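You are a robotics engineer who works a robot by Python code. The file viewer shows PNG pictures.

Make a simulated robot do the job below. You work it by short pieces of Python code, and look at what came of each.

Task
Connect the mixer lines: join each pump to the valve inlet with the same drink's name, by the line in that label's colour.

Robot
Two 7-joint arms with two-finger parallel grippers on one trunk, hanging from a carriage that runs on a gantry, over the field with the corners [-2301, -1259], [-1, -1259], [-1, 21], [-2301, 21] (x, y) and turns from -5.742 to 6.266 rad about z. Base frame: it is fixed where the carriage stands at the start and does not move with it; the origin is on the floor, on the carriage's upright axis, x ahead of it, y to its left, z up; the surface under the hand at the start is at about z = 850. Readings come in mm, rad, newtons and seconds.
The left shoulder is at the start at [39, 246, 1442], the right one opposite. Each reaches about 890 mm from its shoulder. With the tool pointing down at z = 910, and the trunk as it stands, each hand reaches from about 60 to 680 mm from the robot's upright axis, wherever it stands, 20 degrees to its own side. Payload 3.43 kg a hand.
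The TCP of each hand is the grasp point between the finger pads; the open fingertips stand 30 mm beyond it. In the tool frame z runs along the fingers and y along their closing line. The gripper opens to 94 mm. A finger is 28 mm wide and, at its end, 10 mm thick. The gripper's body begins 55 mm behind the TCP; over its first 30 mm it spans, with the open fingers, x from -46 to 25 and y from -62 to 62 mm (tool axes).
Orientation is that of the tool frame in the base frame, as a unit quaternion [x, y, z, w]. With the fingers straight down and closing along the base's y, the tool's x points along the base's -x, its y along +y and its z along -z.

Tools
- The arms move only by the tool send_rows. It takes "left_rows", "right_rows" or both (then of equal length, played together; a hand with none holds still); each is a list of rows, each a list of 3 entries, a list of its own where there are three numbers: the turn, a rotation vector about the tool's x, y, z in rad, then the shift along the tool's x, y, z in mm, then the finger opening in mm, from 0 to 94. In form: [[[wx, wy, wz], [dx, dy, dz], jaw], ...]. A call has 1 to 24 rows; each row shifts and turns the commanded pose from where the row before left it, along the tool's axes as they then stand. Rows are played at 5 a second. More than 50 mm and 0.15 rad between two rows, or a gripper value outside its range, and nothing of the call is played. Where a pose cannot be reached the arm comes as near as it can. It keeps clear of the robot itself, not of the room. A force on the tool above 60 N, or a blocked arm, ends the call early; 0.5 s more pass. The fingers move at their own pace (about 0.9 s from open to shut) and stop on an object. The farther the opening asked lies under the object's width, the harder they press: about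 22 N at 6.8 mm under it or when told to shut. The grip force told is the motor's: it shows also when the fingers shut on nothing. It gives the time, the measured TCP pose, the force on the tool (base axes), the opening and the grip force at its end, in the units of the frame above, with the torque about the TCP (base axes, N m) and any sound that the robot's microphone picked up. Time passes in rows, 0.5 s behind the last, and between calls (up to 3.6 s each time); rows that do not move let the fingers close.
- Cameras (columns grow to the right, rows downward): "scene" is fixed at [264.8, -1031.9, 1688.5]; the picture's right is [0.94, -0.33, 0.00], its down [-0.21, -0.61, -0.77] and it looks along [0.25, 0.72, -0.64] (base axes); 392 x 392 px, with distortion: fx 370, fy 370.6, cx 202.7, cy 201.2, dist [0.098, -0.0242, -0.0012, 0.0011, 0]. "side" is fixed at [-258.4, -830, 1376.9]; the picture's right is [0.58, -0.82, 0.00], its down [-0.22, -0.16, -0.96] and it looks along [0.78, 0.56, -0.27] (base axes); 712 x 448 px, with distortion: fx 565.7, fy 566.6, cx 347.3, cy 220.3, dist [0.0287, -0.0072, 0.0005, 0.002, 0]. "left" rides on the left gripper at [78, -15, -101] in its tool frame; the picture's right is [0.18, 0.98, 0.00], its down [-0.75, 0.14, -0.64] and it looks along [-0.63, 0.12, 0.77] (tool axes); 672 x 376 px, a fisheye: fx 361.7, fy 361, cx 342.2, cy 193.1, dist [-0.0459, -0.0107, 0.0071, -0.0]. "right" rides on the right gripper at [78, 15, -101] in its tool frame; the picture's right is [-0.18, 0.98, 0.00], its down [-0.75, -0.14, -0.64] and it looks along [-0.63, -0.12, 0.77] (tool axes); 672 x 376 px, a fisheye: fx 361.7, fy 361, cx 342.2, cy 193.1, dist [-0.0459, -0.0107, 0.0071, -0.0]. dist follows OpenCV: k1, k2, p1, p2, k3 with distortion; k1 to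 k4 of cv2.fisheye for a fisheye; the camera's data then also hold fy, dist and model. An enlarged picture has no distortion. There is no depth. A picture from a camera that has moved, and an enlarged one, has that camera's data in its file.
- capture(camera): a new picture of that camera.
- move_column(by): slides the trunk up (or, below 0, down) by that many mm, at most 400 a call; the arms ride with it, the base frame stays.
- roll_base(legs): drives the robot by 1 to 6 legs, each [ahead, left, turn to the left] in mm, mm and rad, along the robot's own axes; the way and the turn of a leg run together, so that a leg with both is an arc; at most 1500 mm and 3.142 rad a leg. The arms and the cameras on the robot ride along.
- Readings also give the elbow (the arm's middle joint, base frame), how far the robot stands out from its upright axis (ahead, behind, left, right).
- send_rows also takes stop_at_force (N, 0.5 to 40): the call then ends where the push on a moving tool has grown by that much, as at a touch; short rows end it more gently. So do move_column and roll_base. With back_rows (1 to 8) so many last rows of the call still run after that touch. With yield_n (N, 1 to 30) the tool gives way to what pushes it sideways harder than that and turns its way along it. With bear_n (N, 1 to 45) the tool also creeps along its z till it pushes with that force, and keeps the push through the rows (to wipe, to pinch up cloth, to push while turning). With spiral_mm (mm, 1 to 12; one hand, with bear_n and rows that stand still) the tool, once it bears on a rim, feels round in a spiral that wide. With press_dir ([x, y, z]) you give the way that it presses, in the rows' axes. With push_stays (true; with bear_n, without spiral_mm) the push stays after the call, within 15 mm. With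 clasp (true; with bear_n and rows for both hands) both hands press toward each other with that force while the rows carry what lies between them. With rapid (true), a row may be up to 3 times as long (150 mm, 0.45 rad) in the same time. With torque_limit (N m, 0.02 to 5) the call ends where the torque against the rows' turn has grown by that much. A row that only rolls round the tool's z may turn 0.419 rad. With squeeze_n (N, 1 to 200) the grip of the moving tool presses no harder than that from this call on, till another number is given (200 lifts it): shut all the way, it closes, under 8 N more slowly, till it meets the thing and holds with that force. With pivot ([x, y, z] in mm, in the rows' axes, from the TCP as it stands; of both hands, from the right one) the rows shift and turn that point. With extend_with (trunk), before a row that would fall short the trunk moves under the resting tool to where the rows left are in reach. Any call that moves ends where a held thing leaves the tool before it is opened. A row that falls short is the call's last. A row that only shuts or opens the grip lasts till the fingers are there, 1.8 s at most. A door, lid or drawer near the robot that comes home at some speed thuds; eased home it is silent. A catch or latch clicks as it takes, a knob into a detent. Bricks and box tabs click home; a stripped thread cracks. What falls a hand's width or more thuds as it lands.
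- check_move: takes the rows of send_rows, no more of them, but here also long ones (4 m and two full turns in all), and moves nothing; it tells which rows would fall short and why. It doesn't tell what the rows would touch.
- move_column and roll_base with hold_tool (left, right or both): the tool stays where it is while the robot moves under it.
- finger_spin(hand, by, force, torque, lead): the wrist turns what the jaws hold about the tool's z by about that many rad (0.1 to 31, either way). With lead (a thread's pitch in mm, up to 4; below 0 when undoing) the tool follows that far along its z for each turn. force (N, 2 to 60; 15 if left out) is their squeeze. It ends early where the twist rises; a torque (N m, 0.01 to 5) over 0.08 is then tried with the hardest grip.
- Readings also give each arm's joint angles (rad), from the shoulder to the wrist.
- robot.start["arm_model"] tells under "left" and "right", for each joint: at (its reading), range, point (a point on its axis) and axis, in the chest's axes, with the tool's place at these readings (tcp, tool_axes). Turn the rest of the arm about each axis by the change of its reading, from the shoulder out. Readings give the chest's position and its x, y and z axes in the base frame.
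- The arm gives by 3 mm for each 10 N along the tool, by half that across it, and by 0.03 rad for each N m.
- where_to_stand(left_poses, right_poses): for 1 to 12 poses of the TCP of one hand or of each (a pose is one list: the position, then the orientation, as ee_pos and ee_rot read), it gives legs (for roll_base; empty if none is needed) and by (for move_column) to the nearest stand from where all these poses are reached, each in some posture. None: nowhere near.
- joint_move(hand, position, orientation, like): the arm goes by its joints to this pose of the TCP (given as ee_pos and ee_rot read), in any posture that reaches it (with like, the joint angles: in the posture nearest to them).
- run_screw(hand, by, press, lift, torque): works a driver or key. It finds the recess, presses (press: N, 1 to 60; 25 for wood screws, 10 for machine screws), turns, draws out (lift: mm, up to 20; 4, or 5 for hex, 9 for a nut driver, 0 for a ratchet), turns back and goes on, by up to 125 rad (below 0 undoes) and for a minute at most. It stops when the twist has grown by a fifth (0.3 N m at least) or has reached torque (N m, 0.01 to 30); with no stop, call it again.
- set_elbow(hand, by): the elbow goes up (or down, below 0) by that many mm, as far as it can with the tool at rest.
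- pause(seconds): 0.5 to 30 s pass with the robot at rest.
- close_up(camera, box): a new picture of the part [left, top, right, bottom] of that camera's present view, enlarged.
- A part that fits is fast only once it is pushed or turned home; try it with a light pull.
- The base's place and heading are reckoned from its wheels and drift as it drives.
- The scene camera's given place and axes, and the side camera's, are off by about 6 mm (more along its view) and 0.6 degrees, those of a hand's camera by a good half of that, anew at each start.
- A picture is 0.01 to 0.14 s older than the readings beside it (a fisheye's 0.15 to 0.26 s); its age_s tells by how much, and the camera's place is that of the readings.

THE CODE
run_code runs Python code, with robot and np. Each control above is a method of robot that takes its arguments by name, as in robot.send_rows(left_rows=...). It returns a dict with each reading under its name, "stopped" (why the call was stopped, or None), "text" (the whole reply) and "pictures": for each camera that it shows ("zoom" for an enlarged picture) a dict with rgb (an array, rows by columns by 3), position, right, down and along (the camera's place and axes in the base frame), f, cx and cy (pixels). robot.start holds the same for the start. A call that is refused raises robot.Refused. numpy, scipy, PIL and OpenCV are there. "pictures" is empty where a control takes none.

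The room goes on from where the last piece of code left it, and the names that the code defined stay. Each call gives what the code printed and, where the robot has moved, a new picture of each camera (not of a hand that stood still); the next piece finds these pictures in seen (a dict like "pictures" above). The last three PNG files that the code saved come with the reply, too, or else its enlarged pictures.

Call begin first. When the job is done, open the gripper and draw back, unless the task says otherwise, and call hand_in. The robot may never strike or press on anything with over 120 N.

Request:
begin()

```text
The code runs in /workdir/runs/start0.
time_s: 0.0
left_ee_pos: [454.8, 93.9, 999.4]
left_ee_rot: [0.0, 1.0, 0.001, 0.0]
left_contact_force: [-0.5, -0.2, -0.2]
left_torque: [0.07, -0.01, 0.04]
left_gripper_width: 94.1
left_grasp_force: 0.0
left_joint angles: [0.166, -0.038, -0.384, 1.7, 0.091, -1.871, 0.298]
left_elbow: [122.8, 223.0, 1113.7]
right_ee_pos: [447.4, -292.8, 1319.0]
right_ee_rot: [0.001, 1.0, 0.0, 0.0]
right_contact_force: [-0.4, -0.3, 0.4]
right_torque: [-0.02, -0.01, -0.02]
right_gripper_width: 93.8
right_grasp_force: 0.0
right_joint angles: [-0.548, 2.452, 0.613, 1.991, -1.105, 0.588, 2.642]
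right_elbow: [200.7, -447.7, 1662.8]
trunk travel left (down, up): [-595.0, 186.0]
robot x, y, heading: [-1.6, 0.5, -0.004]
stands out: [503.0, 94.0, 307.0, 530.0]
chest position: [-0.4, -0.7, 1441.8]
chest axes: [[1.0, 0.0, 0.0], [0.0, 1.0, 0.0], [0.0, 0.0, 1.0]]
at 0 s; pictures: scene, right, left, side
```

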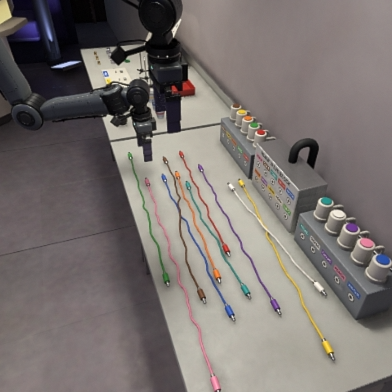

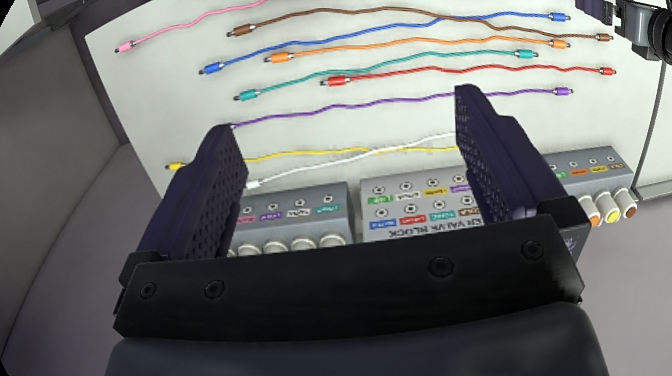

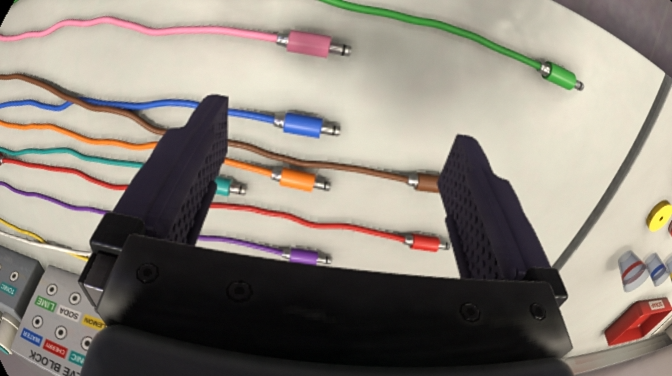

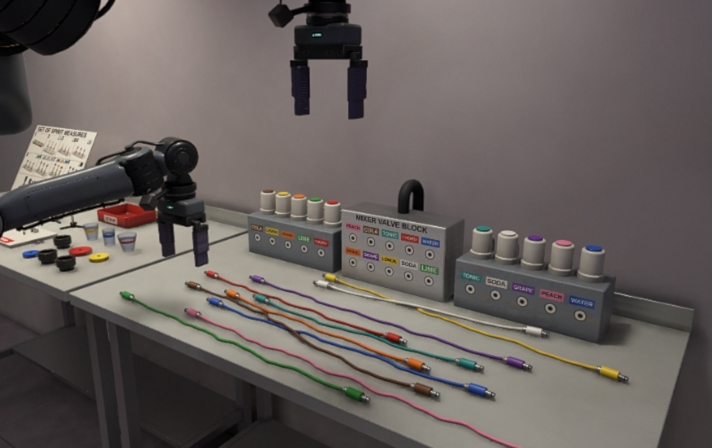

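```python
import json
print(robot.start.keys())
print(json.dumps(robot.start['arm_model'],default=str)[:4000])
for k,v in robot.start['pictures'].items():
    print(k,{a:b for a,b in v.items() if a!='rgb'})
r=robot.close_up(camera='side',box=[235,170,475,320])
r2=robot.close_up(camera='side',box=[440,205,640,355])
r3=robot.close_up(camera='side',box=[100,250,640,448])
print(r['text'])
```

```text
dict_keys(['stopped', 'text', 'time_s', 'left_ee_pos', 'left_ee_rot', 'left_contact_force', 'left_torque', 'left_gripper_width', 'left_grasp_force', 'left_joint angles', 'left_elbow', 'right_ee_pos', 'right_ee_rot', 'right_contact_force', 'right_torque', 'right_gripper_width', 'right_grasp_force', 'right_joint angles', 'right_elbow', 'trunk travel left (down, up)', 'robot x, y, heading', 'stands out', 'chest position', 'chest axes', 'pictures', 'arm_model'])
{"left": {"at": [0.1665, -0.0384, -0.38397, 1.70065, 0.09128, -1.87047, 0.29775], "range": [[-1.15192, 2.96706], [-0.40143, 2.56563], [-2.56563, 2.56563], [0.03491, 2.51327], [-1.46608, 1.46608], [-2.00713, 2.00713], [-3.00197, 3.00197]], "point": [[40.0, 173.2, 0.0], [40.0, 246.2, 0.0], [56.8, 242.3, -100.1], [124.6, 221.4, -328.6], [383.3, 115.1, -275.3], [454.7, 93.2, -252.2], [454.7, 93.2, -307.2]], "axis": [[0.0, -1.0, 0.0], [0.9862, 0.0, 0.1657], [-0.1656, 0.0385, 0.9854], [-0.3754, -0.9265, -0.0269], [-0.2823, 0.0866, 0.9554], [-0.2933, -0.956, 0.0], [-0.0001, 0.0, 1.0]], "slides": [false, false, false, false, false, false, false], "tcp": [454.7, 93.2, -442.2], "tool_axes": [[-1.0, 0.0, -0.0001], [0.0, 1.0, 0.0], [0.0001, 0.0, -1.0]]}, "right": {"at": [-0.54751, 2.45289, 0.61226, 1.99142, -1.10567, 0.58835, 2.6419], "range": [[-1.15192, 2.96706], [-0.40143, 2.56563], [-2.56563, 2.56563], [0.03491, 2.51327], [-1.46608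, 1.46608], [-2.00713, 2.00713], [-3.00197, 3.00197]], "point": [[40.0, -173.2, 0.0], [40.0, -246.2, 0.0], [80.9, -310.8, 67.0], [204.0, -447.6, 219.8], [410.0, -272.0, 131.4], [448.0, -292.8, 66.4], [448.0, -292.8, 11.4]], "axis": [[0.0, -1.0, 0.0], [-0.8538, 0.0, 0.5206], [0.402, -0.6355, 0.6592], [-0.22, 0.6318, 0.7432], [0.7299, -0.3989, 0.5551], [0.4797, 0.8774, -0.0004], [-0.0001, -0.0004, -1.0]], "slides": [false, false, false, false, false, false, false], "tcp": [448.0, -292.9, -123.6], "tool_axes": [[-1.0, 0.0007, 0.0001], [0.0007, 1.0, -0.0004], [-0.0001, -0.0004, -1.0]]}}
scene {'position': array([  264.8, -1031.9,  1688.5]), 'right': array([ 0.9445, -0.3286,  0.    ]), 'down': array([-0.2115, -0.6079, -0.7654]), 'along': array([ 0.2515,  0.7229, -0.6436]), 'f': 370.0, 'cx': 202.7, 'cy': 201.2, 'fy': 370.6, 'dist': array([ 0.098 , -0.0242, -0.0012,  0.0011,  0.    ]), 'model': 'radial', 'age_s': 0.07}
right {'position': array([ 370.1, -278.9, 1420.1]), 'right': array([1.860e-01, 9.826e-01, 9.000e-04]), 'down': array([ 0.7537, -0.1432,  0.6413]), 'along': array([ 0.6303, -0.1187, -0.7673]), 'f': 361.7, 'cx': 342.2, 'cy': 193.1, 'fy': 361.0, 'dist': array([-0.0459, -0.0107,  0.0071, -0.    ]), 'model': 'fisheye', 'age_s': 0.172}
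left {'position': array([ 376.2,   79.8, 1100.1]), 'right': array([-0.184 ,  0.9829,  0.    ]), 'down': array([0.7534, 0.1411, 0.6422]), 'along': array([ 0.6312,  0.1182, -0.7666]), 'f': 361.7, 'cx': 342.2, 'cy': 193.1, 'fy': 361.0, 'dist': array([-0.0459, -0.0107,  0.0071, -0.    ]), 'model': 'fisheye', 'age_s': 0.198}
side {'position': array([-258.4, -830. , 1376.9]), 'right': array([ 0.5782, -0.8159,  0.    ]), 'down': array([-0.2232, -0.1582, -0.9618]), 'along': array([ 0.7848,  0.5561, -0.2736]), 'f': 565.7, 'cx': 347.3, 'cy': 220.3, 'fy': 566.6, 'dist': array([ 0.0287, -0.0072,  0.0005,  0.002 ,  0.    ]), 'model': 'radial', 'age_s': 0.087}
2.97 times; it has an f, cx and cy of its own
at 0 s; pictures: 002_zoom.png, 003_zoom.png, 004_zoom.png
```

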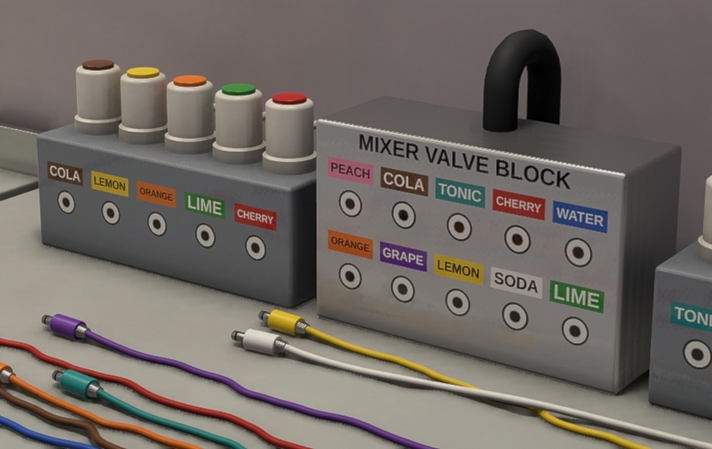

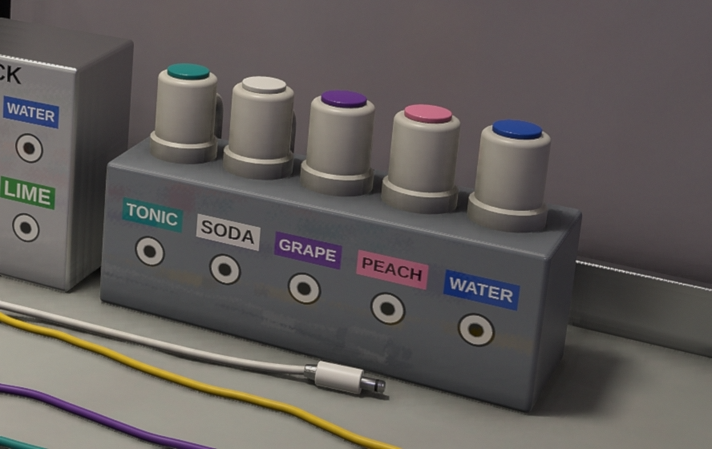

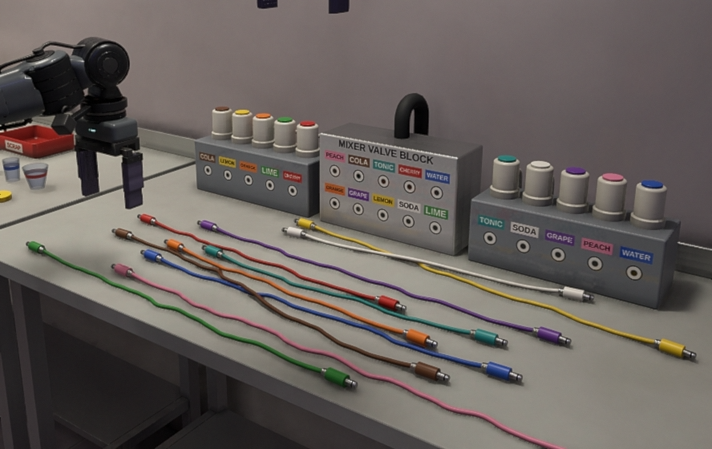

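```python
import time, cv2
from PIL import Image, ImageDraw
from scipy.spatial.transform import Rotation as Rot
def camR(c): return np.array([c['right'],c['down'],c['along']],float)
def ray(c,u,v):
    fx=c['f'];fy=c.get('fy',fx)
    K=np.array([[fx,0,c['cx']],[0,fy,c['cy']],[0,0,1.]])
    p=np.array([[[u,v]]],float)
    m=c.get('model')
    if m=='fisheye': q=cv2.fisheye.undistortPoints(p,K,np.array(c['dist'],float)[:4])[0,0]
    elif c.get('dist') is not None and m=='radial': q=cv2.undistortPoints(p,K,np.array(c['dist'],float))[0,0]
    else: q=np.array([(u-c['cx'])/fx,(v-c['cy'])/fy])
    d=camR(c).T@np.array([q[0],q[1],1.]); return d/np.linalg.norm(d)
def proj(c,P):
    P=np.atleast_2d(np.array(P,float)); X=(P-np.array(c['position']))@camR(c).T
    fx=c['f'];fy=c.get('fy',fx)
    K=np.array([[fx,0,c['cx']],[0,fy,c['cy']],[0,0,1.]])
    m=c.get('model')
    if m=='fisheye': q=cv2.fisheye.projectPoints(X.reshape(-1,1,3),np.zeros(3),np.zeros(3),K,np.array(c['dist'],float)[:4])[0][:,0]
    elif m=='radial': q=cv2.projectPoints(X.reshape(-1,1,3),np.zeros(3),np.zeros(3),K,np.array(c['dist'],float))[0][:,0]
    else: q=np.c_[X[:,0]/X[:,2]*fx+c['cx'],X[:,1]/X[:,2]*fy+c['cy']]
    return q if len(q)>1 else q[0]
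def onplane(c,u,v,val,ax=2):
    d=ray(c,u,v);o=np.array(c['position'],float); return o+d*(val-o[ax])/d[ax]
def tri(obs):
    A=np.zeros((3,3));b=np.zeros(3)
    for c,u,v in obs:
        d=ray(c,u,v);M=np.eye(3)-np.outer(d,d);A+=M;b+=M@np.array(c['position'],float)
    P=np.linalg.solve(A,b)
    res=[np.linalg.norm(np.cross(P-c['position'],ray(c,u,v))) for c,u,v in obs]
    return P,np.round(res,1)
np.set_printoptions(precision=1,suppress=True,linewidth=160)
S=robot.start['pictures']
print(r['pictures'].keys(), {a:b for a,b in r['pictures']['zoom'].items() if a!='rgb'})
Z1=r['pictures']['zoom'];Z2=r2['pictures']['zoom'];Z3=r3['pictures']['zoom']
pts=dict(greenL=(127,295),greenR=(355,395),pinkL=(192,313),blueL=(214,302),blueR=(478,390),brownL=(192,286),brownR=(422,390),orangeL=(232,295),orangeR=(418,364),tealL=(260,299),tealR=(468,364),redL=(211,274),redR=(395,338),purpL=(257,279),purpR=(516,362),whiteL=(322,284),whiteR=(535,331),yelL=(331,277),yelR=(610,374))
for k,(u,v) in pts.items(): print(k,onplane(S['side'],u,v,858))
print(onplane(S['scene'],214,383,858))
for p in [(42,244),(298,308),(318,316),(615,393)]: print(onplane(Z1,*p,850))
for p in [(100,300),(530,411)]: print(onplane(Z2,*p,850))
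```

```text
dict_keys(['zoom']) {'position': array([-258.4, -830. , 1376.9]), 'right': array([ 0.6, -0.8,  0. ]), 'down': array([-0.2, -0.2, -1. ]), 'along': array([ 0.8,  0.6, -0.3]), 'f': 1680.5, 'cx': 333.6, 'cy': 151.3, 'age_s': 0.087}
greenL [430.4 275.9 858. ]
greenR [ 401.5 -377.3  858. ]
pinkL [452.4  78.6 858. ]
blueL [518.   83.5 858. ]
blueR [ 530. -532.  858.]
brownL [551.  196.7 858. ]
brownR [ 476.8 -458.1  858. ]
orangeL [568.2  79.4 858. ]
orangeR [ 545.2 -413.7  858. ]
tealL [588.8  11.4 858. ]
tealR [ 596.8 -485.4  858. ]
redL [630.2 219.7 858. ]
redR [ 605.2 -331.1  858. ]
purpL [672.4 101.6 858. ]
purpR [ 653.  -551.6  858. ]
whiteL [739.3 -48.5 858. ]
whiteR [ 792.1 -541.   858. ]
yelL [788.1 -38.9 858. ]
yelR [ 707.9 -694.6  858. ]
[ 410.7 -686.6  858. ]
[825.8 281.3 850. ]
[831.9 -19.8 850. ]
[826.7 -44.8 850. ]
[ 828.2 -322.6  850. ]
[ 827.1 -350.7  850. ]
[ 829.6 -651.   850. ]
at 0 s; pictures: none, as the robot has not moved
```

```python
a=robot.close_up(camera='left',box=[250,10,390,200])
b=robot.close_up(camera='right',box=[190,0,640,200])
c=robot.close_up(camera='side',box=[255,0,395,125])
ZL=a['pictures']['zoom'];ZR=b['pictures']['zoom']
print(a['text'],b['text'])
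for nm,p in dict(cola=(66,202),lemon=(110,212),orange=(156,223),lime=(205,235),cherry=(255,247),vpeach=(350,203),vcola=(403,214),vtonic=(459,226),vcherry=(517,239),vwater=(578,252),vorange=(350,276),vgrape=(402,288),vlemon=(457,302),vsoda=(514,316),vlime=(574,331),top=(624,176),ptop=(298,178)).items(): print(nm,onplane(Z1,*p,828,0))
for nm,p in dict(tonic=(150,251),soda=(225,269),grape=(304,288),peach=(388,308),water=(476,329)).items(): print(nm,onplane(Z2,*p,828,0))
```

```text
3.09 times; it has an f, cx and cy of its own 0.96 times; it has an f, cx and cy of its own
cola [828.  248.9 897.6]
lemon [828.  193.  898.2]
orange [828.  136.8 898.3]
lime [828.   79.5 898.1]
cherry [828.   23.4 898.1]
vpeach [828.  -76.8 956.5]
vcola [ 828.  -128.9  956.8]
vtonic [ 828.  -181.7  956.8]
vcherry [ 828.  -234.   956.3]
vwater [ 828.  -286.5  956.3]
vorange [828.  -77.  892.6]
vgrape [ 828.  -128.8  893.2]
vlemon [ 828.  -181.3  892.6]
vsoda [ 828.  -233.5  892.5]
vlime [ 828.  -286.   892.1]
top [ 828.  -321.2 1022.3]
ptop [828.  -23.5 968.8]
tonic [ 828.  -386.9  897.6]
soda [ 828.  -443.3  897.6]
grape [ 828.  -499.8  897.6]
peach [ 828.  -556.6  897.8]
water [ 828.  -612.9  897.9]
at 0 s; pictures: 005_zoom.png, 006_zoom.png, 007_zoom.png
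```

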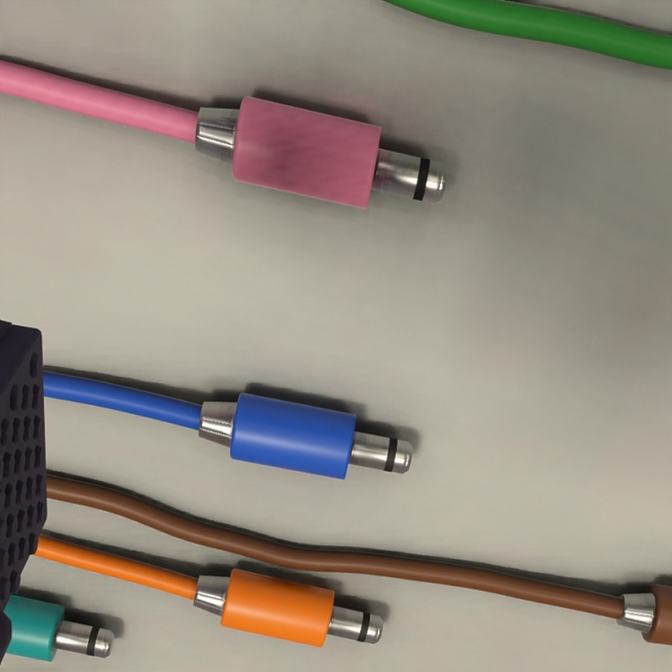

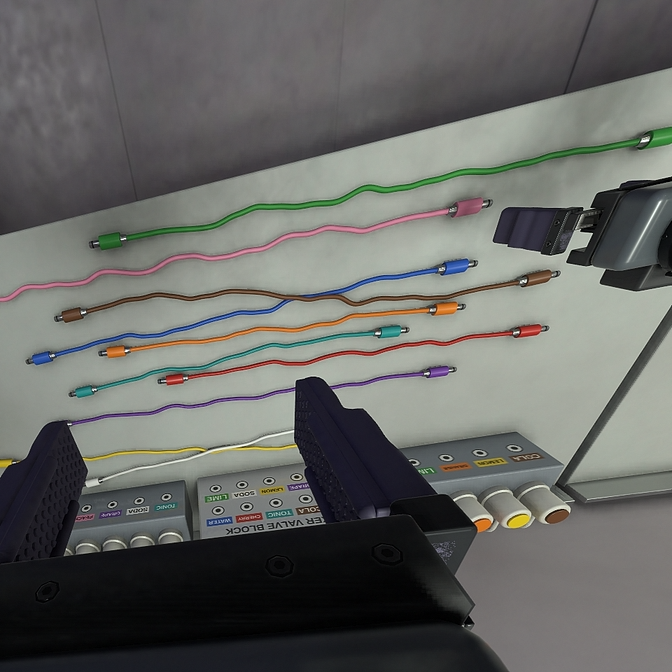

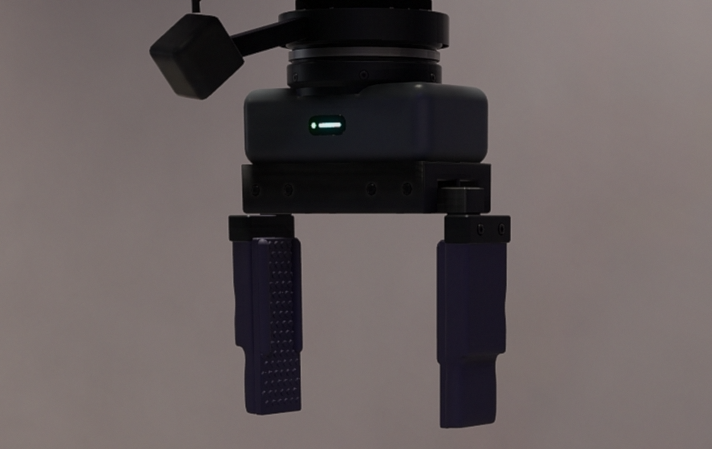

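```python
def d(a,b): return round(float(np.linalg.norm(a-b)),1)
f=lambda u,v,z=859: onplane(ZL,u,v,z)
print('pink barrel len',d(f(245,97),f(381,126)),d(f(233,180),f(367,208)),'dia',d(f(312,111),f(300,194)),'tip',d(f(377,169),f(446,183)),'tipdia',d(f(405,153),f(398,193)),'relief',d(f(197,128),f(236,134)),'tube',d(f(100,86),f(95,116)))
print(f(307,153),f(293,437),f(278,608))
AM=robot.start['arm_model']
def fk(h,q,chest=None):
    m=AM[h];T=np.eye(4);pts=[]
    for i in range(7):
        a=np.array(m['axis'][i]);p=np.array(m['point'][i])
        pts.append((T@np.r_[p,1])[:3])
        R=Rot.from_rotvec(a/np.linalg.norm(a)*(q[i]-m['at'][i])).as_matrix()
        M=np.eye(4);M[:3,:3]=R;M[:3,3]=p-R@p;T=T@M
    P=(T@np.r_[m['tcp'],1])[:3];R=T[:3,:3]@np.array(m['tool_axes']).T
    return P,R,np.array(pts)
def toolR(yaw,tilt):
    # yaw: heading of plug tip; tilt: lean of fingers toward the tip
    R0=np.array([[-1,0,0],[0,1,0],[0,0,-1.]])
    return Rot.from_euler('z',yaw).as_matrix()@Rot.from_euler('y',-tilt).as_matrix()@R0
print(np.round(toolR(0,np.radians(30)),2).tolist())
def quat(R): return Rot.from_matrix(R).as_quat().tolist()
for t in (25,30,35):
  for y in (249,23):
    w=robot.where_to_stand(left_poses=[[800,y,915]+quat(toolR(0,np.radians(t)))])
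    print(t,y,w['text'])
```

```text
pink barrel len 27.5 28.3 dia 16.5 tip 14.6 tipdia 8.1 relief 7.9 tube 5.9
[448.2  70.5 859. ] [514.   75.2 859. ] [567.   77.2 859. ]
[[-0.87, 0.0, 0.5], [0.0, 1.0, 0.0], [-0.5, 0.0, -0.87]]
25 249 legs: [[0.0, 0.0, -0.524]]
by: -300.0
25 23 legs: [[0.0, 0.0, -1.047]]
by: -100.0
30 249 legs: [[0.0, 0.0, -0.524]]
by: -300.0
30 23 legs: [[0.0, -75.0, 0.0], [0.0, 0.0, -0.524]]
by: -300.0
35 249 legs: [[0.0, 0.0, -0.524]]
by: -200.0
35 23 legs: [[0.0, 0.0, -0.524]]
by: -300.0
at 0 s; pictures: scene, side
```

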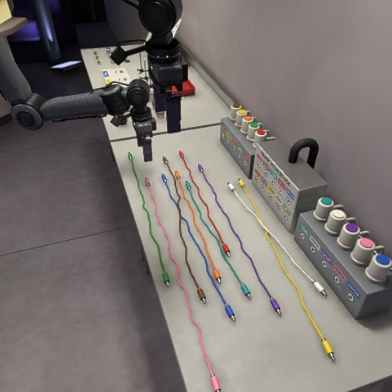

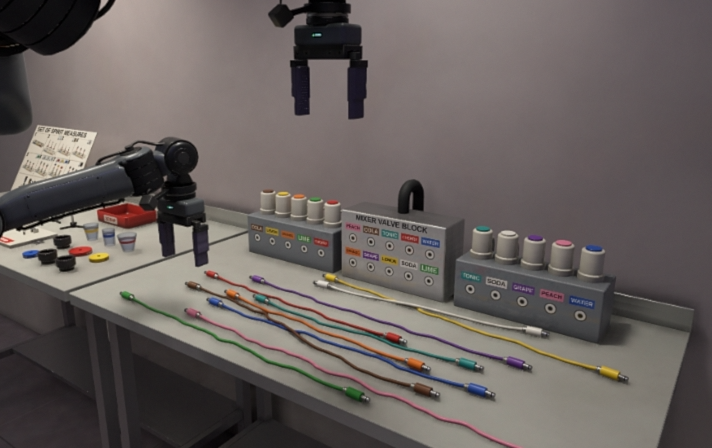

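```python
from scipy.optimize import least_squares
def rv2m(a,t):
    K=np.array([[0,-a[2],a[1]],[a[2],0,-a[0]],[-a[1],a[0],0]]);return np.eye(3)+np.sin(t)*K+(1-np.cos(t))*K@K
AX={h:np.array(AM[h]['axis'])/np.linalg.norm(AM[h]['axis'],axis=1)[:,None] for h in AM}
PT={h:np.array(AM[h]['point']) for h in AM}
RG={h:np.array(AM[h]['range']) for h in AM}
def fk(h,q):
    m=AM[h];R=np.eye(3);t=np.zeros(3);pts=[];axs=[]
    for i in range(7):
        p=PT[h][i];pts.append(R@p+t);axs.append(R@AX[h][i])
        Ri=rv2m(AX[h][i],q[i]-m['at'][i]);t=t+R@(p-Ri@p);R=R@Ri
    return R@np.array(m['tcp'])+t,R@np.array(m['tool_axes']).T,np.array(pts),np.array(axs)
def ik(h,P,R,stand,q0,it=60,qref=None):
    bx,by,hd,cz=stand;B=rv2m([0,0,1],hd)
    Pc=B.T@(np.array(P,float)-[bx,by,cz]);Rc=B.T@R
    q=np.array(q0,float);lo,hi=RG[h].T;mid=(lo+hi)/2;hw=(hi-lo)/2
    for k in range(it):
        p,r,pts,axs=fk(h,q)
        e=np.r_[(Pc-p)/300,Rot.from_matrix(Rc@r.T).as_rotvec()]
        J=np.vstack([np.cross(axs,p-pts).T/300,axs.T])
        Ji=J.T@np.linalg.inv(J@J.T+1e-3*np.eye(6))
        g=-((q-mid)/hw)**5*0.3 if qref is None else 0.2*(np.array(qref)-q)
        dq=Ji@e+((np.eye(7)-np.linalg.pinv(J)@J)@g if k<it-10 else 0)
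        n=np.abs(dq).max()
        if n>0.3:dq*=0.3/n
        q=np.clip(q+dq,lo,hi)
    p,r,pts,axs=fk(h,q)
    err=np.linalg.norm(Pc-p)+300*np.linalg.norm(Rot.from_matrix(Rc@r.T).as_rotvec())
    return q,err,np.minimum(q-lo,hi-q).min(),pts@B.T+[bx,by,cz]
TILT=np.radians(30)
tests=[('sock',249,[800,249,918],0),('sock',23,[800,23,918],0),('sock',-286,[800,-286,912],0),('sock',-613,[800,-613,918],0),('greenL',276,[430,260,885],np.pi/2),('yelL',-39,[788,-55,885],np.pi/2),('pinkR',-686,[410,-670,885],-np.pi/2),('yelR',-695,[708,-680,885],-np.pi/2),('whiteR',-541,[792,-525,885],-np.pi/2),('greenR',-377,[401,-360,885],-np.pi/2)]
t0=time.time()
for hd in (-0.6,-0.9):
  for cz in (1250,1350):
    print('heading',hd,'cz',cz)
    for nm,y,P,yaw in tests:
        out=[]
        for by in (0,-250,-500):
            best=None
            for q0 in ([1,0.8,-0.8,1.2,0,-1,0],[0.5,1.5,-1.5,1.2,-0.5,0,0]):
                s=ik('left',P,toolR(yaw,TILT),(0,by,hd,cz),q0,40)
                if s[1]<2 and (best is None or s[2]>best[2]):best=s
            out.append('   --        ' if best is None else 'm%.2f ez%4d '%(best[2],best[3][3][2]))
        print('  %-7s%5d'%(nm,y),*out)
print(time.time()-t0)
```

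```text
heading -0.6 cz 1250
  sock     249 m0.58 ez 978  m0.73 ez1225     --        
  sock      23 m0.56 ez 985  m0.59 ez 981  m0.71 ez1218 
  sock    -286    --         m0.59 ez 998  m0.59 ez 973 
  sock    -613    --            --         m0.62 ez1026 
  greenL   276    --         m0.43 ez1388  m0.60 ez1322 
  yelL     -39    --         m0.27 ez1078  m0.52 ez1085 
  pinkR   -686    --         m0.47 ez1119  m0.46 ez1121 
  yelR    -695    --            --         m0.43 ez1166 
  whiteR  -541    --            --         m0.49 ez1193 
  greenR  -377 m0.45 ez1115  m0.31 ez1126  m0.13 ez1102 
heading -0.6 cz 1350
  sock     249 m0.87 ez1075  m0.55 ez1257     --        
  sock      23 m0.73 ez1077  m0.83 ez1079  m0.38 ez1252 
  sock    -286    --         m0.69 ez1174  m0.86 ez1071 
  sock    -613    --            --         m0.66 ez1188 
  greenL   276 m0.07 ez1113  m0.65 ez1388  m0.90 ez1070 
  yelL     -39    --         m0.39 ez1162     --        
  pinkR   -686    --         m0.41 ez1160  m0.66 ez1150 
  yelR    -695    --            --         m0.46 ez1225 
  whiteR  -541    --            --         m0.34 ez1174 
  greenR  -377 m0.61 ez1140  m0.52 ez1168  m0.37 ez1167 
heading -0.9 cz 1250
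  sock     249 m0.71 ez1292  m0.61 ez1283     --        
  sock      23 m0.48 ez 952  m0.69 ez1296  m0.51 ez1270 
  sock    -286 m0.67 ez1055  m0.50 ez 960  m0.71 ez1283 
  sock    -613    --            --         m0.50 ez 980 
  greenL   276 m0.08 ez1343  m0.45 ez1379  m0.48 ez1003 
  yelL     -39 m0.24 ez1117  m0.08 ez1026  m0.46 ez1058 
  pinkR   -686    --         m0.45 ez1116  m0.22 ez1152 
  yelR    -695    --         m0.32 ez1123  m0.51 ez1171 
  whiteR  -541    --         m0.42 ez1100  m0.48 ez1194 
  greenR  -377 m0.45 ez1118  m0.10 ez1192  m0.06 ez1392 
heading -0.9 cz 1350
  sock     249 m0.72 ez1057  m0.43 ez1191     --        
  sock      23 m0.74 ez1046  m0.68 ez1359  m0.40 ez1281 
  sock    -286 m0.48 ez1164  m0.75 ez1053  m0.79 ez1052 
  sock    -613    --            --         m0.74 ez1068 
  greenL   276 m0.22 ez1321  m0.66 ez1393  m0.48 ez1265 
  yelL     -39 m0.27 ez1182  m0.46 ez1114  m0.45 ez1152 
  pinkR   -686    --         m0.65 ez1147  m0.44 ez1204 
  yelR    -695    --            --         m0.65 ez1220 
  whiteR  -541    --            --         m0.61 ez1241 
  greenR  -377 m0.66 ez1144  m0.33 ez1239  m0.31 ez1383 
5.914371967315674
at 0 s; pictures: none, as the robot has not moved
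```

```python
tests+= [('whiteL',-48,[739,-60,885],np.pi/2),('redL',220,[630,205,885],np.pi/2),('pinkL',78,[450,60,885],np.pi/2),('redR',-331,[605,-320,885],-np.pi/2),('brownR',-458,[477,-445,885],-np.pi/2),('up',-77,[800,-77,976],0)]
rng=np.random.default_rng(0)
def bestik(h,P,R,stand,n=3):
    best=None
    seeds=[[1,0.8,0.8,1.2,0,1,0],[0.5,1.5,1.5,1.2,0.5,0,0],[0.5,1.,0.3,1.5,0.,-1,0],[0.,2.,0.6,1.5,-1.,0.5,1.5]]
    for q0 in seeds[:n]:
        s=ik(h,P,R,stand,q0,40)
        if s[1]<2 and (best is None or s[2]>best[2]):best=s
    return best
for hd in (0.7,1.0):
  for cz in (1370,):
    print('heading',hd,'cz',cz)
    for nm,y,P,yaw in tests:
        out=[]
        for by in (0,-100,-200,-300):
            best=bestik('right',P,toolR(yaw,TILT),(0,by,hd,cz),4)
            out.append('   --        ' if best is None else 'm%.2f ez%4d '%(best[2],best[3][3][2]))
        print('  %-7s%5d'%(nm,y),*out)
np.set_printoptions(precision=2)
for nm,y,P,yaw in tests:
    b=bestik('right',P,toolR(yaw,TILT),(0,-100,1.0,1370),4)
    if b: print(nm,b[0],b[3][3])
```

```text
heading 0.7 cz 1370
  sock     249    --            --            --            --        
  sock      23 m0.67 ez1087  m0.62 ez1122     --            --        
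  sock    -286 m0.77 ez1076  m0.70 ez1067  m0.70 ez1165  m0.67 ez1085 
  sock    -613    --         m0.51 ez1171  m0.93 ez1110  m0.82 ez1082 
  greenL   276 m0.44 ez1042  m0.46 ez1073  m0.28 ez1140     --        
  yelL     -39 m0.41 ez1165  m0.40 ez1170     --            --        
  pinkR   -686 m0.69 ez1055  m0.50 ez1089  m0.44 ez1093  m0.32 ez1132 
  yelR    -695    --         m0.50 ez1178  m0.65 ez1118  m0.55 ez1100 
  whiteR  -541    --         m0.15 ez1214  m0.55 ez1168  m0.42 ez1166 
  greenR  -377 m0.29 ez1140     --         m0.00 ez1115     --        
  whiteL   -48 m0.48 ez1234  m0.37 ez1132  m0.50 ez1154     --        
  redL     220 m0.43 ez1087  m0.47 ez1135     --            --        
  pinkL     78 m0.56 ez1154  m0.03 ez1050  m0.42 ez1044  m0.45 ez1077 
  redR    -331 m0.34 ez1179  m0.16 ez1204  m0.06 ez1080  m0.01 ez1083 
  brownR  -458 m0.45 ez1077  m0.29 ez1109  m0.13 ez1109     --        
  up       -77 m0.68 ez1074  m0.68 ez1090  m0.63 ez1122  m0.53 ez1186 
heading 1.0 cz 1370
  sock     249 m0.71 ez1124     --            --            --        
  sock      23 m0.71 ez1128  m0.71 ez1075  m0.72 ez1110  m0.36 ez1198 
  sock    -286 m0.77 ez1067  m0.69 ez1093  m0.74 ez1103  m0.73 ez1125 
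  sock    -613    --         m0.40 ez1188  m0.85 ez1110  m0.81 ez1073 
  greenL   276 m0.66 ez1140  m0.51 ez1041  m0.49 ez1074  m0.36 ez1154 
  yelL     -39 m0.49 ez1245  m0.46 ez1230  m0.53 ez1233  m0.40 ez1172 
  pinkR   -686 m0.48 ez1065  m0.52 ez1037  m0.42 ez1037  m0.31 ez1073 
  yelR    -695    --         m0.44 ez1183  m0.70 ez1134  m0.53 ez1087 
  whiteR  -541    --         m0.52 ez1175  m0.61 ez1137  m0.51 ez1127 
  greenR  -377 m0.28 ez1078  m0.13 ez1171  m0.00 ez1241     --        
  whiteL   -48 m0.53 ez1242  m0.53 ez1225  m0.54 ez1215  m0.54 ez1126 
  redL     220 m0.61 ez1190  m0.48 ez1077  m0.59 ez1125     --        
  pinkL     78 m0.43 ez1134  m0.52 ez1135  m0.69 ez1147  m0.50 ez1043 
  redR    -331 m0.41 ez1143  m0.43 ez1175  m0.27 ez1209  m0.17 ez1239 
  brownR  -458 m0.37 ez1089  m0.41 ez1105  m0.25 ez1129  m0.05 ez1218 
  up       -77 m0.63 ez1053  m0.63 ez1061  m0.64 ez1080  m0.69 ez1113 
sock [ 0.31  0.31  0.33  1.26  0.34 -1.21  0.28] [ 393.11 -154.49 1075.46]
sock [-0.23  0.53  0.97  1.37 -0.78 -0.97  0.94] [ 365.44 -342.47 1093.21]
sock [-0.16  0.91  2.03  0.43 -0.35 -0.96 -0.57] [ 444.83 -389.73 1188.74]
greenL [ 0.15  0.11 -0.03  1.56 -0.87 -1.08  0.36] [ 303.63 -150.75 1041.66]
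yelL [ 0.53  1.08 -0.66  0.72 -1.    0.27  0.4 ] [ 532.46 -263.6  1230.63]
pinkR [-0.03  0.12  2.01  1.58  0.74 -1.14 -0.21] [ 273.79 -257.18 1037.74]
yelR [-0.39  0.86  1.28  0.48 -0.21 -1.05  1.46] [ 424.19 -405.96 1183.18]
whiteR [-0.1   0.89  0.87  0.56 -0.27 -1.22  1.78] [ 464.14 -349.17 1175.24]
greenR [-1.02  0.17  0.34  2.2   0.68 -1.65  1.76] [ 140.36 -461.41 1171.8 ]
whiteL [ 0.09  1.14 -0.29  1.11 -0.94  0.15  0.55] [ 508.94 -327.03 1225.14]
redL [ 0.43  0.13  0.55  1.13 -0.98 -1.14 -0.15] [ 366.48  -93.98 1077.25]
pinkL [-0.3   0.81 -0.13  1.99 -0.83 -0.6   0.88] [ 412.94 -363.83 1135.89]
redR [ 0.98  0.02  1.86  1.67  1.02 -0.19 -0.58] [ 410.27   12.71 1175.43]
brownR [-0.74  0.03  0.76  1.96  0.76 -1.59  1.16] [ 139.3  -394.31 1105.88]
up [ 0.18  0.31  0.59  1.55  0.24 -1.38  0.15] [ 373.13 -194.41 1061.93]
at 0 s; pictures: none, as the robot has not moved
```

```python
last=dict(robot.start)
def upd(r):
    for k,v in r.items():
        if k not in('pictures','text'): last[k]=v
    last['pics']=r.get('pictures',{});last['text']=r.get('text')
    return r
def pose(h='right'): return np.array(last[h+'_ee_pos'],float),Rot.from_quat(last[h+'_ee_rot']).as_matrix()
JAW={'left':94,'right':94}
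def mkrows(P0,R0,way,jaw,step=40,astep=0.12):
    rows=[]
    for P1,R1 in way:
        P1=np.array(P1,float);R1=R0 if R1 is None else R1
        w=Rot.from_matrix(R0.T@R1).as_rotvec()
        n=int(max(1,np.ceil(np.linalg.norm(P1-P0)/step),np.ceil(np.linalg.norm(w)/astep)))
        dR=Rot.from_rotvec(w/n).as_matrix();R=R0.copy()
        for i in range(n):
            rows.append([(w/n).tolist(),(R.T@(P1-P0)/n).tolist(),float(jaw)]);R=R@dR
        P0,R0=P1,R1
    return rows
def status(h='right'):
    P,R=pose(h);e=Rot.from_matrix(R@np.diag([-1,1,-1])).as_euler('ZYX',degrees=True)
    print('t%.0f'%last['time_s'],'pos',P.round(1),'yaw/tilt/roll',(e*[1,-1,1]).round(1),'F',np.array(last[h+'_contact_force']),'w',last[h+'_gripper_width'],'g',last[h+'_grasp_force'],'stop',last['stopped'])
def send(rows,h='right',**kw):
    for i in range(0,len(rows),24):
        r=upd(robot.send_rows(**{h+'_rows':rows[i:i+24]},**kw))
        if r['stopped']: print('STOPPED',r['stopped']);break
    return r
def move(way,h='right',jaw=None,step=40,astep=0.12,quiet=False,**kw):
    if jaw is not None: JAW[h]=jaw
    P0,R0=pose(h)
    r=send(mkrows(P0,R0,way,JAW[h],step,astep),h,**kw)
    if not quiet: status(h)
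    return r
def check(way,h='right'):
    P0,R0=pose(h)
    return robot.check_move(**{h+'_rows':mkrows(P0,R0,way,JAW[h],150,0.45)})['text']
t0=time.time()
r=move([([360,180,1180],None)],'left');print(r['text']);print(time.time()-t0)
r=upd(robot.roll_base(legs=[[0,0,0.9]]));print(r['text']);print(time.time()-t0)
```

```text
t1 pos [ 432.   111.9 1039.9] yaw/tilt/roll [ 0. -0.  0.] F [ 0.4  0.3 -0.2] w 94.1 g 0.0 stop None
time_s: 1.4
left_ee_pos: [432.0, 111.9, 1039.9]
left_ee_rot: [0.0, 1.0, 0.0, 0.0]
left_contact_force: [0.4, 0.3, -0.2]
left_torque: [-0.03, -0.01, 0.02]
left_gripper_width: 94.1
left_grasp_force: 0.0
left_joint angles: [0.093, -0.164, -0.171, 1.864, -0.347, -2.005, 0.504]
left_elbow: [100.6, 187.8, 1114.1]
left hand out of reach, approached as far as the arm can: row 2 (row 2: joint 6 at its end (1 is at the shoulder); short by 24.0 mm and 0.0 rad)
right_ee_pos: [447.5, -293.1, 1319.2]
right_ee_rot: [0.002, 1.0, 0.0, 0.0]
right_contact_force: [-0.1, -0.2, 0.0]
right_torque: [-0.01, 0.0, 0.03]
right_gripper_width: 93.8
right_grasp_force: 0.0
right_joint angles: [-0.548, 2.452, 0.613, 1.991, -1.105, 0.588, 2.642]
right_elbow: [200.7, -447.7, 1662.8]
left joints allow a turn about the tool's z of: [0.0, -2.793]
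trunk travel left (down, up): [-595.0, 186.0]
robot x, y, heading: [-1.5, 0.5, -0.004]
stands out: [501.0, 94.0, 312.0, 531.0]
chest position: [-0.3, -0.9, 1441.9]
chest axes: [[1.0, 0.0, 0.0001], [0.0, 1.0, -0.0002], [-0.0001, 0.0002, 1.0]]
0.9983394145965576
time_s: 4.0
left_ee_pos: [183.7, 408.2, 1040.5]
left_ee_rot: [-0.431, 0.902, -0.001, 0.0]
left_contact_force: [0.1, -0.2, -0.5]
left_torque: [0.0, -0.05, 0.0]
left_gripper_width: 94.1
left_grasp_force: 0.0
left_joint angles: [0.093, -0.164, -0.171, 1.864, -0.346, -2.005, 0.503]
left_elbow: [-79.3, 196.7, 1116.3]
right_ee_pos: [508.7, 164.3, 1318.7]
right_ee_rot: [-0.432, 0.902, -0.001, -0.001]
right_contact_force: [-1.2, -0.1, 0.1]
right_torque: [-0.02, -0.03, -0.01]
right_gripper_width: 93.8
right_grasp_force: 0.1
right_joint angles: [-0.548, 2.454, 0.613, 1.991, -1.107, 0.588, 2.642]
right_elbow: [475.6, -123.1, 1661.9]
trunk travel left (down, up): [-595.0, 186.0]
robot x, y, heading: [-0.7, -2.0, 0.896]
stands out: [501.0, 94.0, 312.0, 530.0]
chest position: [-0.5, -0.6, 1441.9]
chest axes: [[0.6275, 0.7786, 0.0], [-0.7786, 0.6275, 0.0002], [0.0002, -0.0002, 1.0]]
2.195518970489502
at 4 s; pictures: scene, right, left, side
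```

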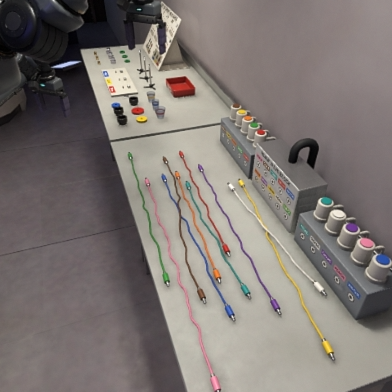

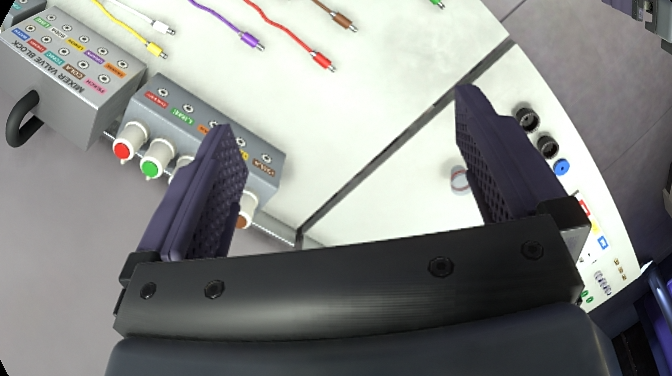

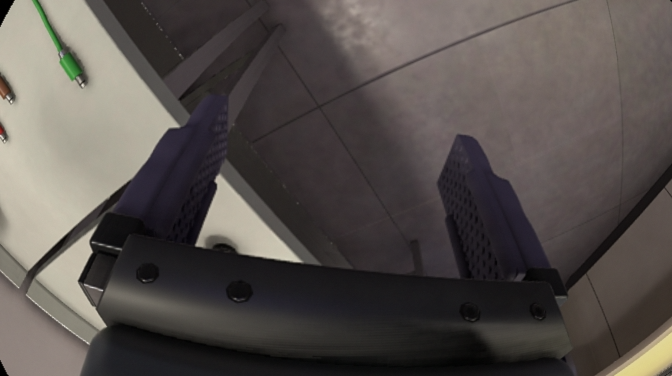

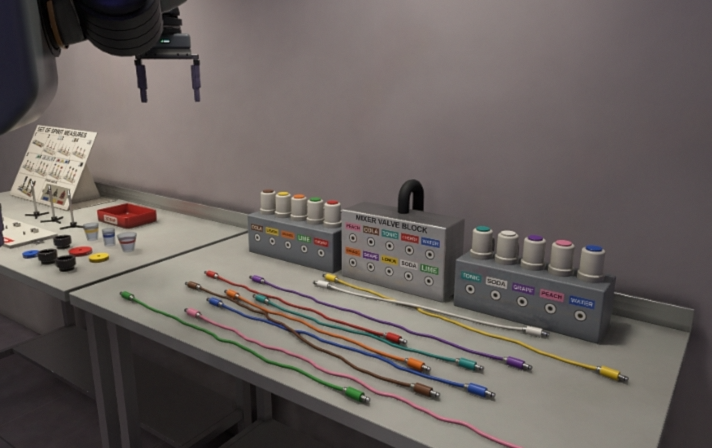

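```python
def stand():
    c=last['chest position'];a=last['chest axes'][0]
    return (c[0],c[1],np.arctan2(a[1],a[0]),c[2])
def send(rows,h='right',**kw):
    for i in range(0,len(rows),24):
        r=upd(robot.send_rows(**{h+'_rows':rows[i:i+24]},**kw))
        sh=[l for l in r['text'].split('\n') if 'out of reach' in l or 'sound' in l.lower() or 'click' in l.lower() or 'short' in l]
        if sh: print('NOTE',sh)
        if r['stopped']: print('STOPPED',r['stopped']);break
        if any('out of reach' in l for l in sh): last['stopped']='short';break
    return r
r=upd(robot.move_column(by=-60))
r=upd(robot.roll_base(legs=[[-60*np.sin(0.896),-60*np.cos(0.896),0]]))
print(last['robot x, y, heading'],stand())
P=[660,-180,1020];R=toolR(0,TILT)
s=ik('right',P,R,stand(),[0.3,0.8,0.6,1.5,0,-1,0]);print(s)
r=upd(robot.joint_move(hand='right',position=P,orientation=quat(R),like=s[0].tolist()));print(r['text']);status()
```

```text
[-2.7, -62.0, 0.893] (-0.5, -60.4, np.float64(0.8922292511017857), 1381.7)
(array([-0.06, -0.  ,  0.81,  2.11,  0.23, -1.54, -0.14]), np.float64(5.707522040114817e-13), np.float64(0.3979424682194557), array([[ 159.44, -137.97, 1381.7 ],
       [ 216.27, -183.8 , 1381.7 ],
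       [ 212.21, -188.28, 1280.22],
       [ 233.8 , -196.26, 1042.13],
       [ 496.79, -169.35, 1147.94],
       [ 564.99, -179.93, 1184.54],
       [ 592.49, -179.95, 1136.91]]))
time_s: 12.5
left_ee_pos: [182.3, 347.7, 979.5]
left_ee_rot: [-0.431, 0.902, 0.0, -0.001]
left_contact_force: [0.2, 0.1, -0.5]
left_torque: [0.0, 0.0, -0.01]
left_gripper_width: 94.1
left_grasp_force: 0.1
left_joint angles: [0.093, -0.164, -0.169, 1.862, -0.351, -2.005, 0.506]
left_elbow: [-84.6, 133.1, 1054.8]
right_ee_pos: [659.3, -179.6, 1019.3]
right_ee_rot: [-0.002, 0.965, 0.0, 0.261]
right_contact_force: [0.3, 0.5, 0.3]
right_torque: [0.0, 0.02, 0.03]
right_gripper_width: 93.8
right_grasp_force: 0.0
right_joint angles: [-0.047, -0.017, 0.833, 2.103, 0.175, -1.532, -0.115]
right_elbow: [232.3, -190.2, 1044.3]
trunk travel left (down, up): [-535.0, 246.0]
robot x, y, heading: [-2.7, -62.2, 0.893]
stands out: [485.0, 94.0, 312.0, 647.0]
chest position: [-0.4, -60.3, 1382.0]
chest axes: [[0.6277, 0.7785, 0.0], [-0.7785, 0.6277, -0.0001], [-0.0001, 0.0001, 1.0]]
t12 pos [ 659.3 -179.6 1019.3] yaw/tilt/roll [ 0.3 30.3 -0.1] F [0.3 0.5 0.3] w 93.8 g 0.0 stop None
at 12 s; pictures: scene, right, left, side
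```

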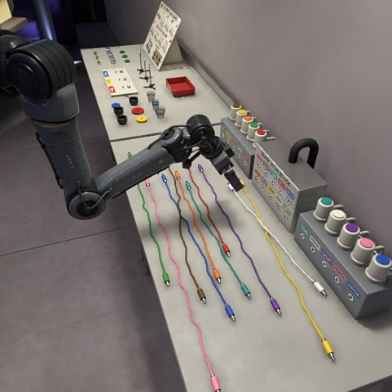

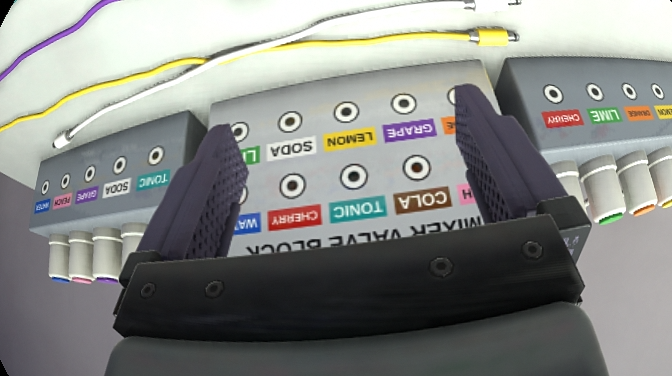

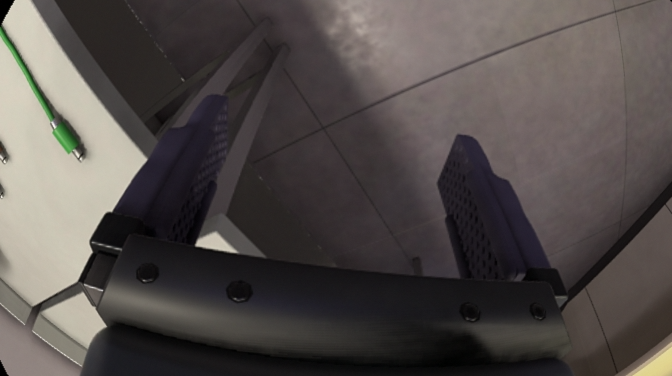

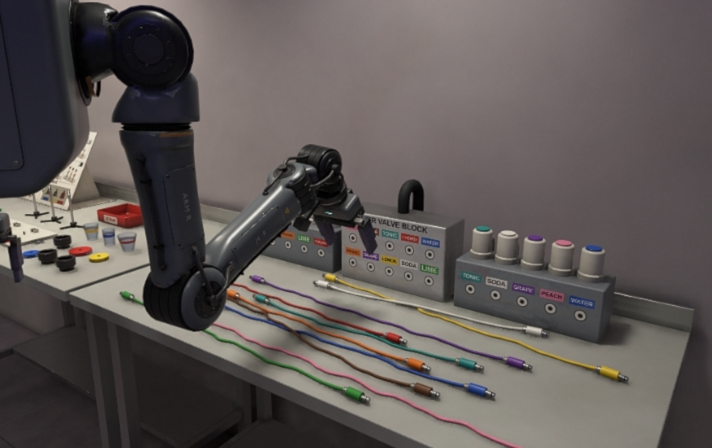

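```python
def snap(cam='right'):
    r=robot.capture(camera=cam);c=r['pictures'][cam]
    if 'right_ee_pos' in r: upd(r)
    c=dict(c);c['tcp']=pose('right');return c
def zoom(box,cam='right'):
    r=robot.close_up(camera=cam,box=[int(round(b)) for b in box]);c=dict(r['pictures']['zoom']);c['tcp']=pose('right');return c
CAL=[]
for P,yaw,tl,roll in [([660,-180,1020],0,30,0),([730,-180,960],0,30,0),([760,-150,930],0,30,0),([740,-130,950],-25,30,0),([740,-240,950],25,30,0),([720,-180,1010],0,15,0),([720,-180,960],0,45,0),([720,-200,970],0,30,20),([720,-160,970],0,30,-20)]:
    R=Rot.from_euler('x',roll,degrees=True).as_matrix()@toolR(np.radians(yaw),np.radians(tl))
    move([(P,R)])
    if last['stopped']:break
    CAL.append(snap())
W=np.vstack([np.hstack([c['rgb'] for c in CAL[i:i+3]]) for i in (0,3,6) if len(CAL)>=i+3])
Image.fromarray(W).save('cal.png')
c=CAL[-1];P,R=c['tcp'];print(R.T@(c['position']-P),(camR(c)@R).round(4).tolist())
```

```text
t13 pos [ 660.3 -180.6 1021.2] yaw/tilt/roll [-0.3 29.8  0.2] F [0.2 0.3 0.1] w 93.8 g 0.1 stop None
t14 pos [ 730.9 -178.6  959.8] yaw/tilt/roll [-0.3 30.   0.1] F [ 0.8  0.7 -0.2] w 93.8 g 0.1 stop None
t15 pos [ 758.9 -151.2  928.7] yaw/tilt/roll [ 0.5 29.9 -0.5] F [ 0.5 -0.2 -0.2] w 93.8 g 0.0 stop None
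t16 pos [ 740.5 -131.7  951.9] yaw/tilt/roll [-25.5  29.7   0.4] F [ 0.3  0.3 -0.2] w 93.8 g 0.1 stop None
t18 pos [ 741.  -238.5  949. ] yaw/tilt/roll [25.3 30.2 -0.3] F [0.5 0.5 0.3] w 93.8 g 0.0 stop None
t19 pos [ 719.3 -180.  1010.4] yaw/tilt/roll [-0.2 14.8 -0.1] F [0.3 0.5 0.3] w 93.8 g 0.1 stop None
t21 pos [ 719.6 -180.6  958. ] yaw/tilt/roll [ 0.4 44.9 -0. ] F [-0.9 -0.4  0. ] w 93.8 g 0.0 stop None
t22 pos [ 719.9 -200.2  971.7] yaw/tilt/roll [-11.1  28.1  22.8] F [ 0.3 -0.6  0.3] w 93.8 g 0.1 stop None
t24 pos [ 720.8 -159.8  970.4] yaw/tilt/roll [ 10.6  27.8 -22.8] F [-0.5  0.9 -0.3] w 93.8 g 0.0 stop None
[  76.54   15.15 -101.18] [[-0.1828, 0.9831, 0.0003], [-0.7537, -0.14, -0.6423], [-0.6313, -0.1176, 0.7666]]
at 24 s; pictures: scene, right, side
```

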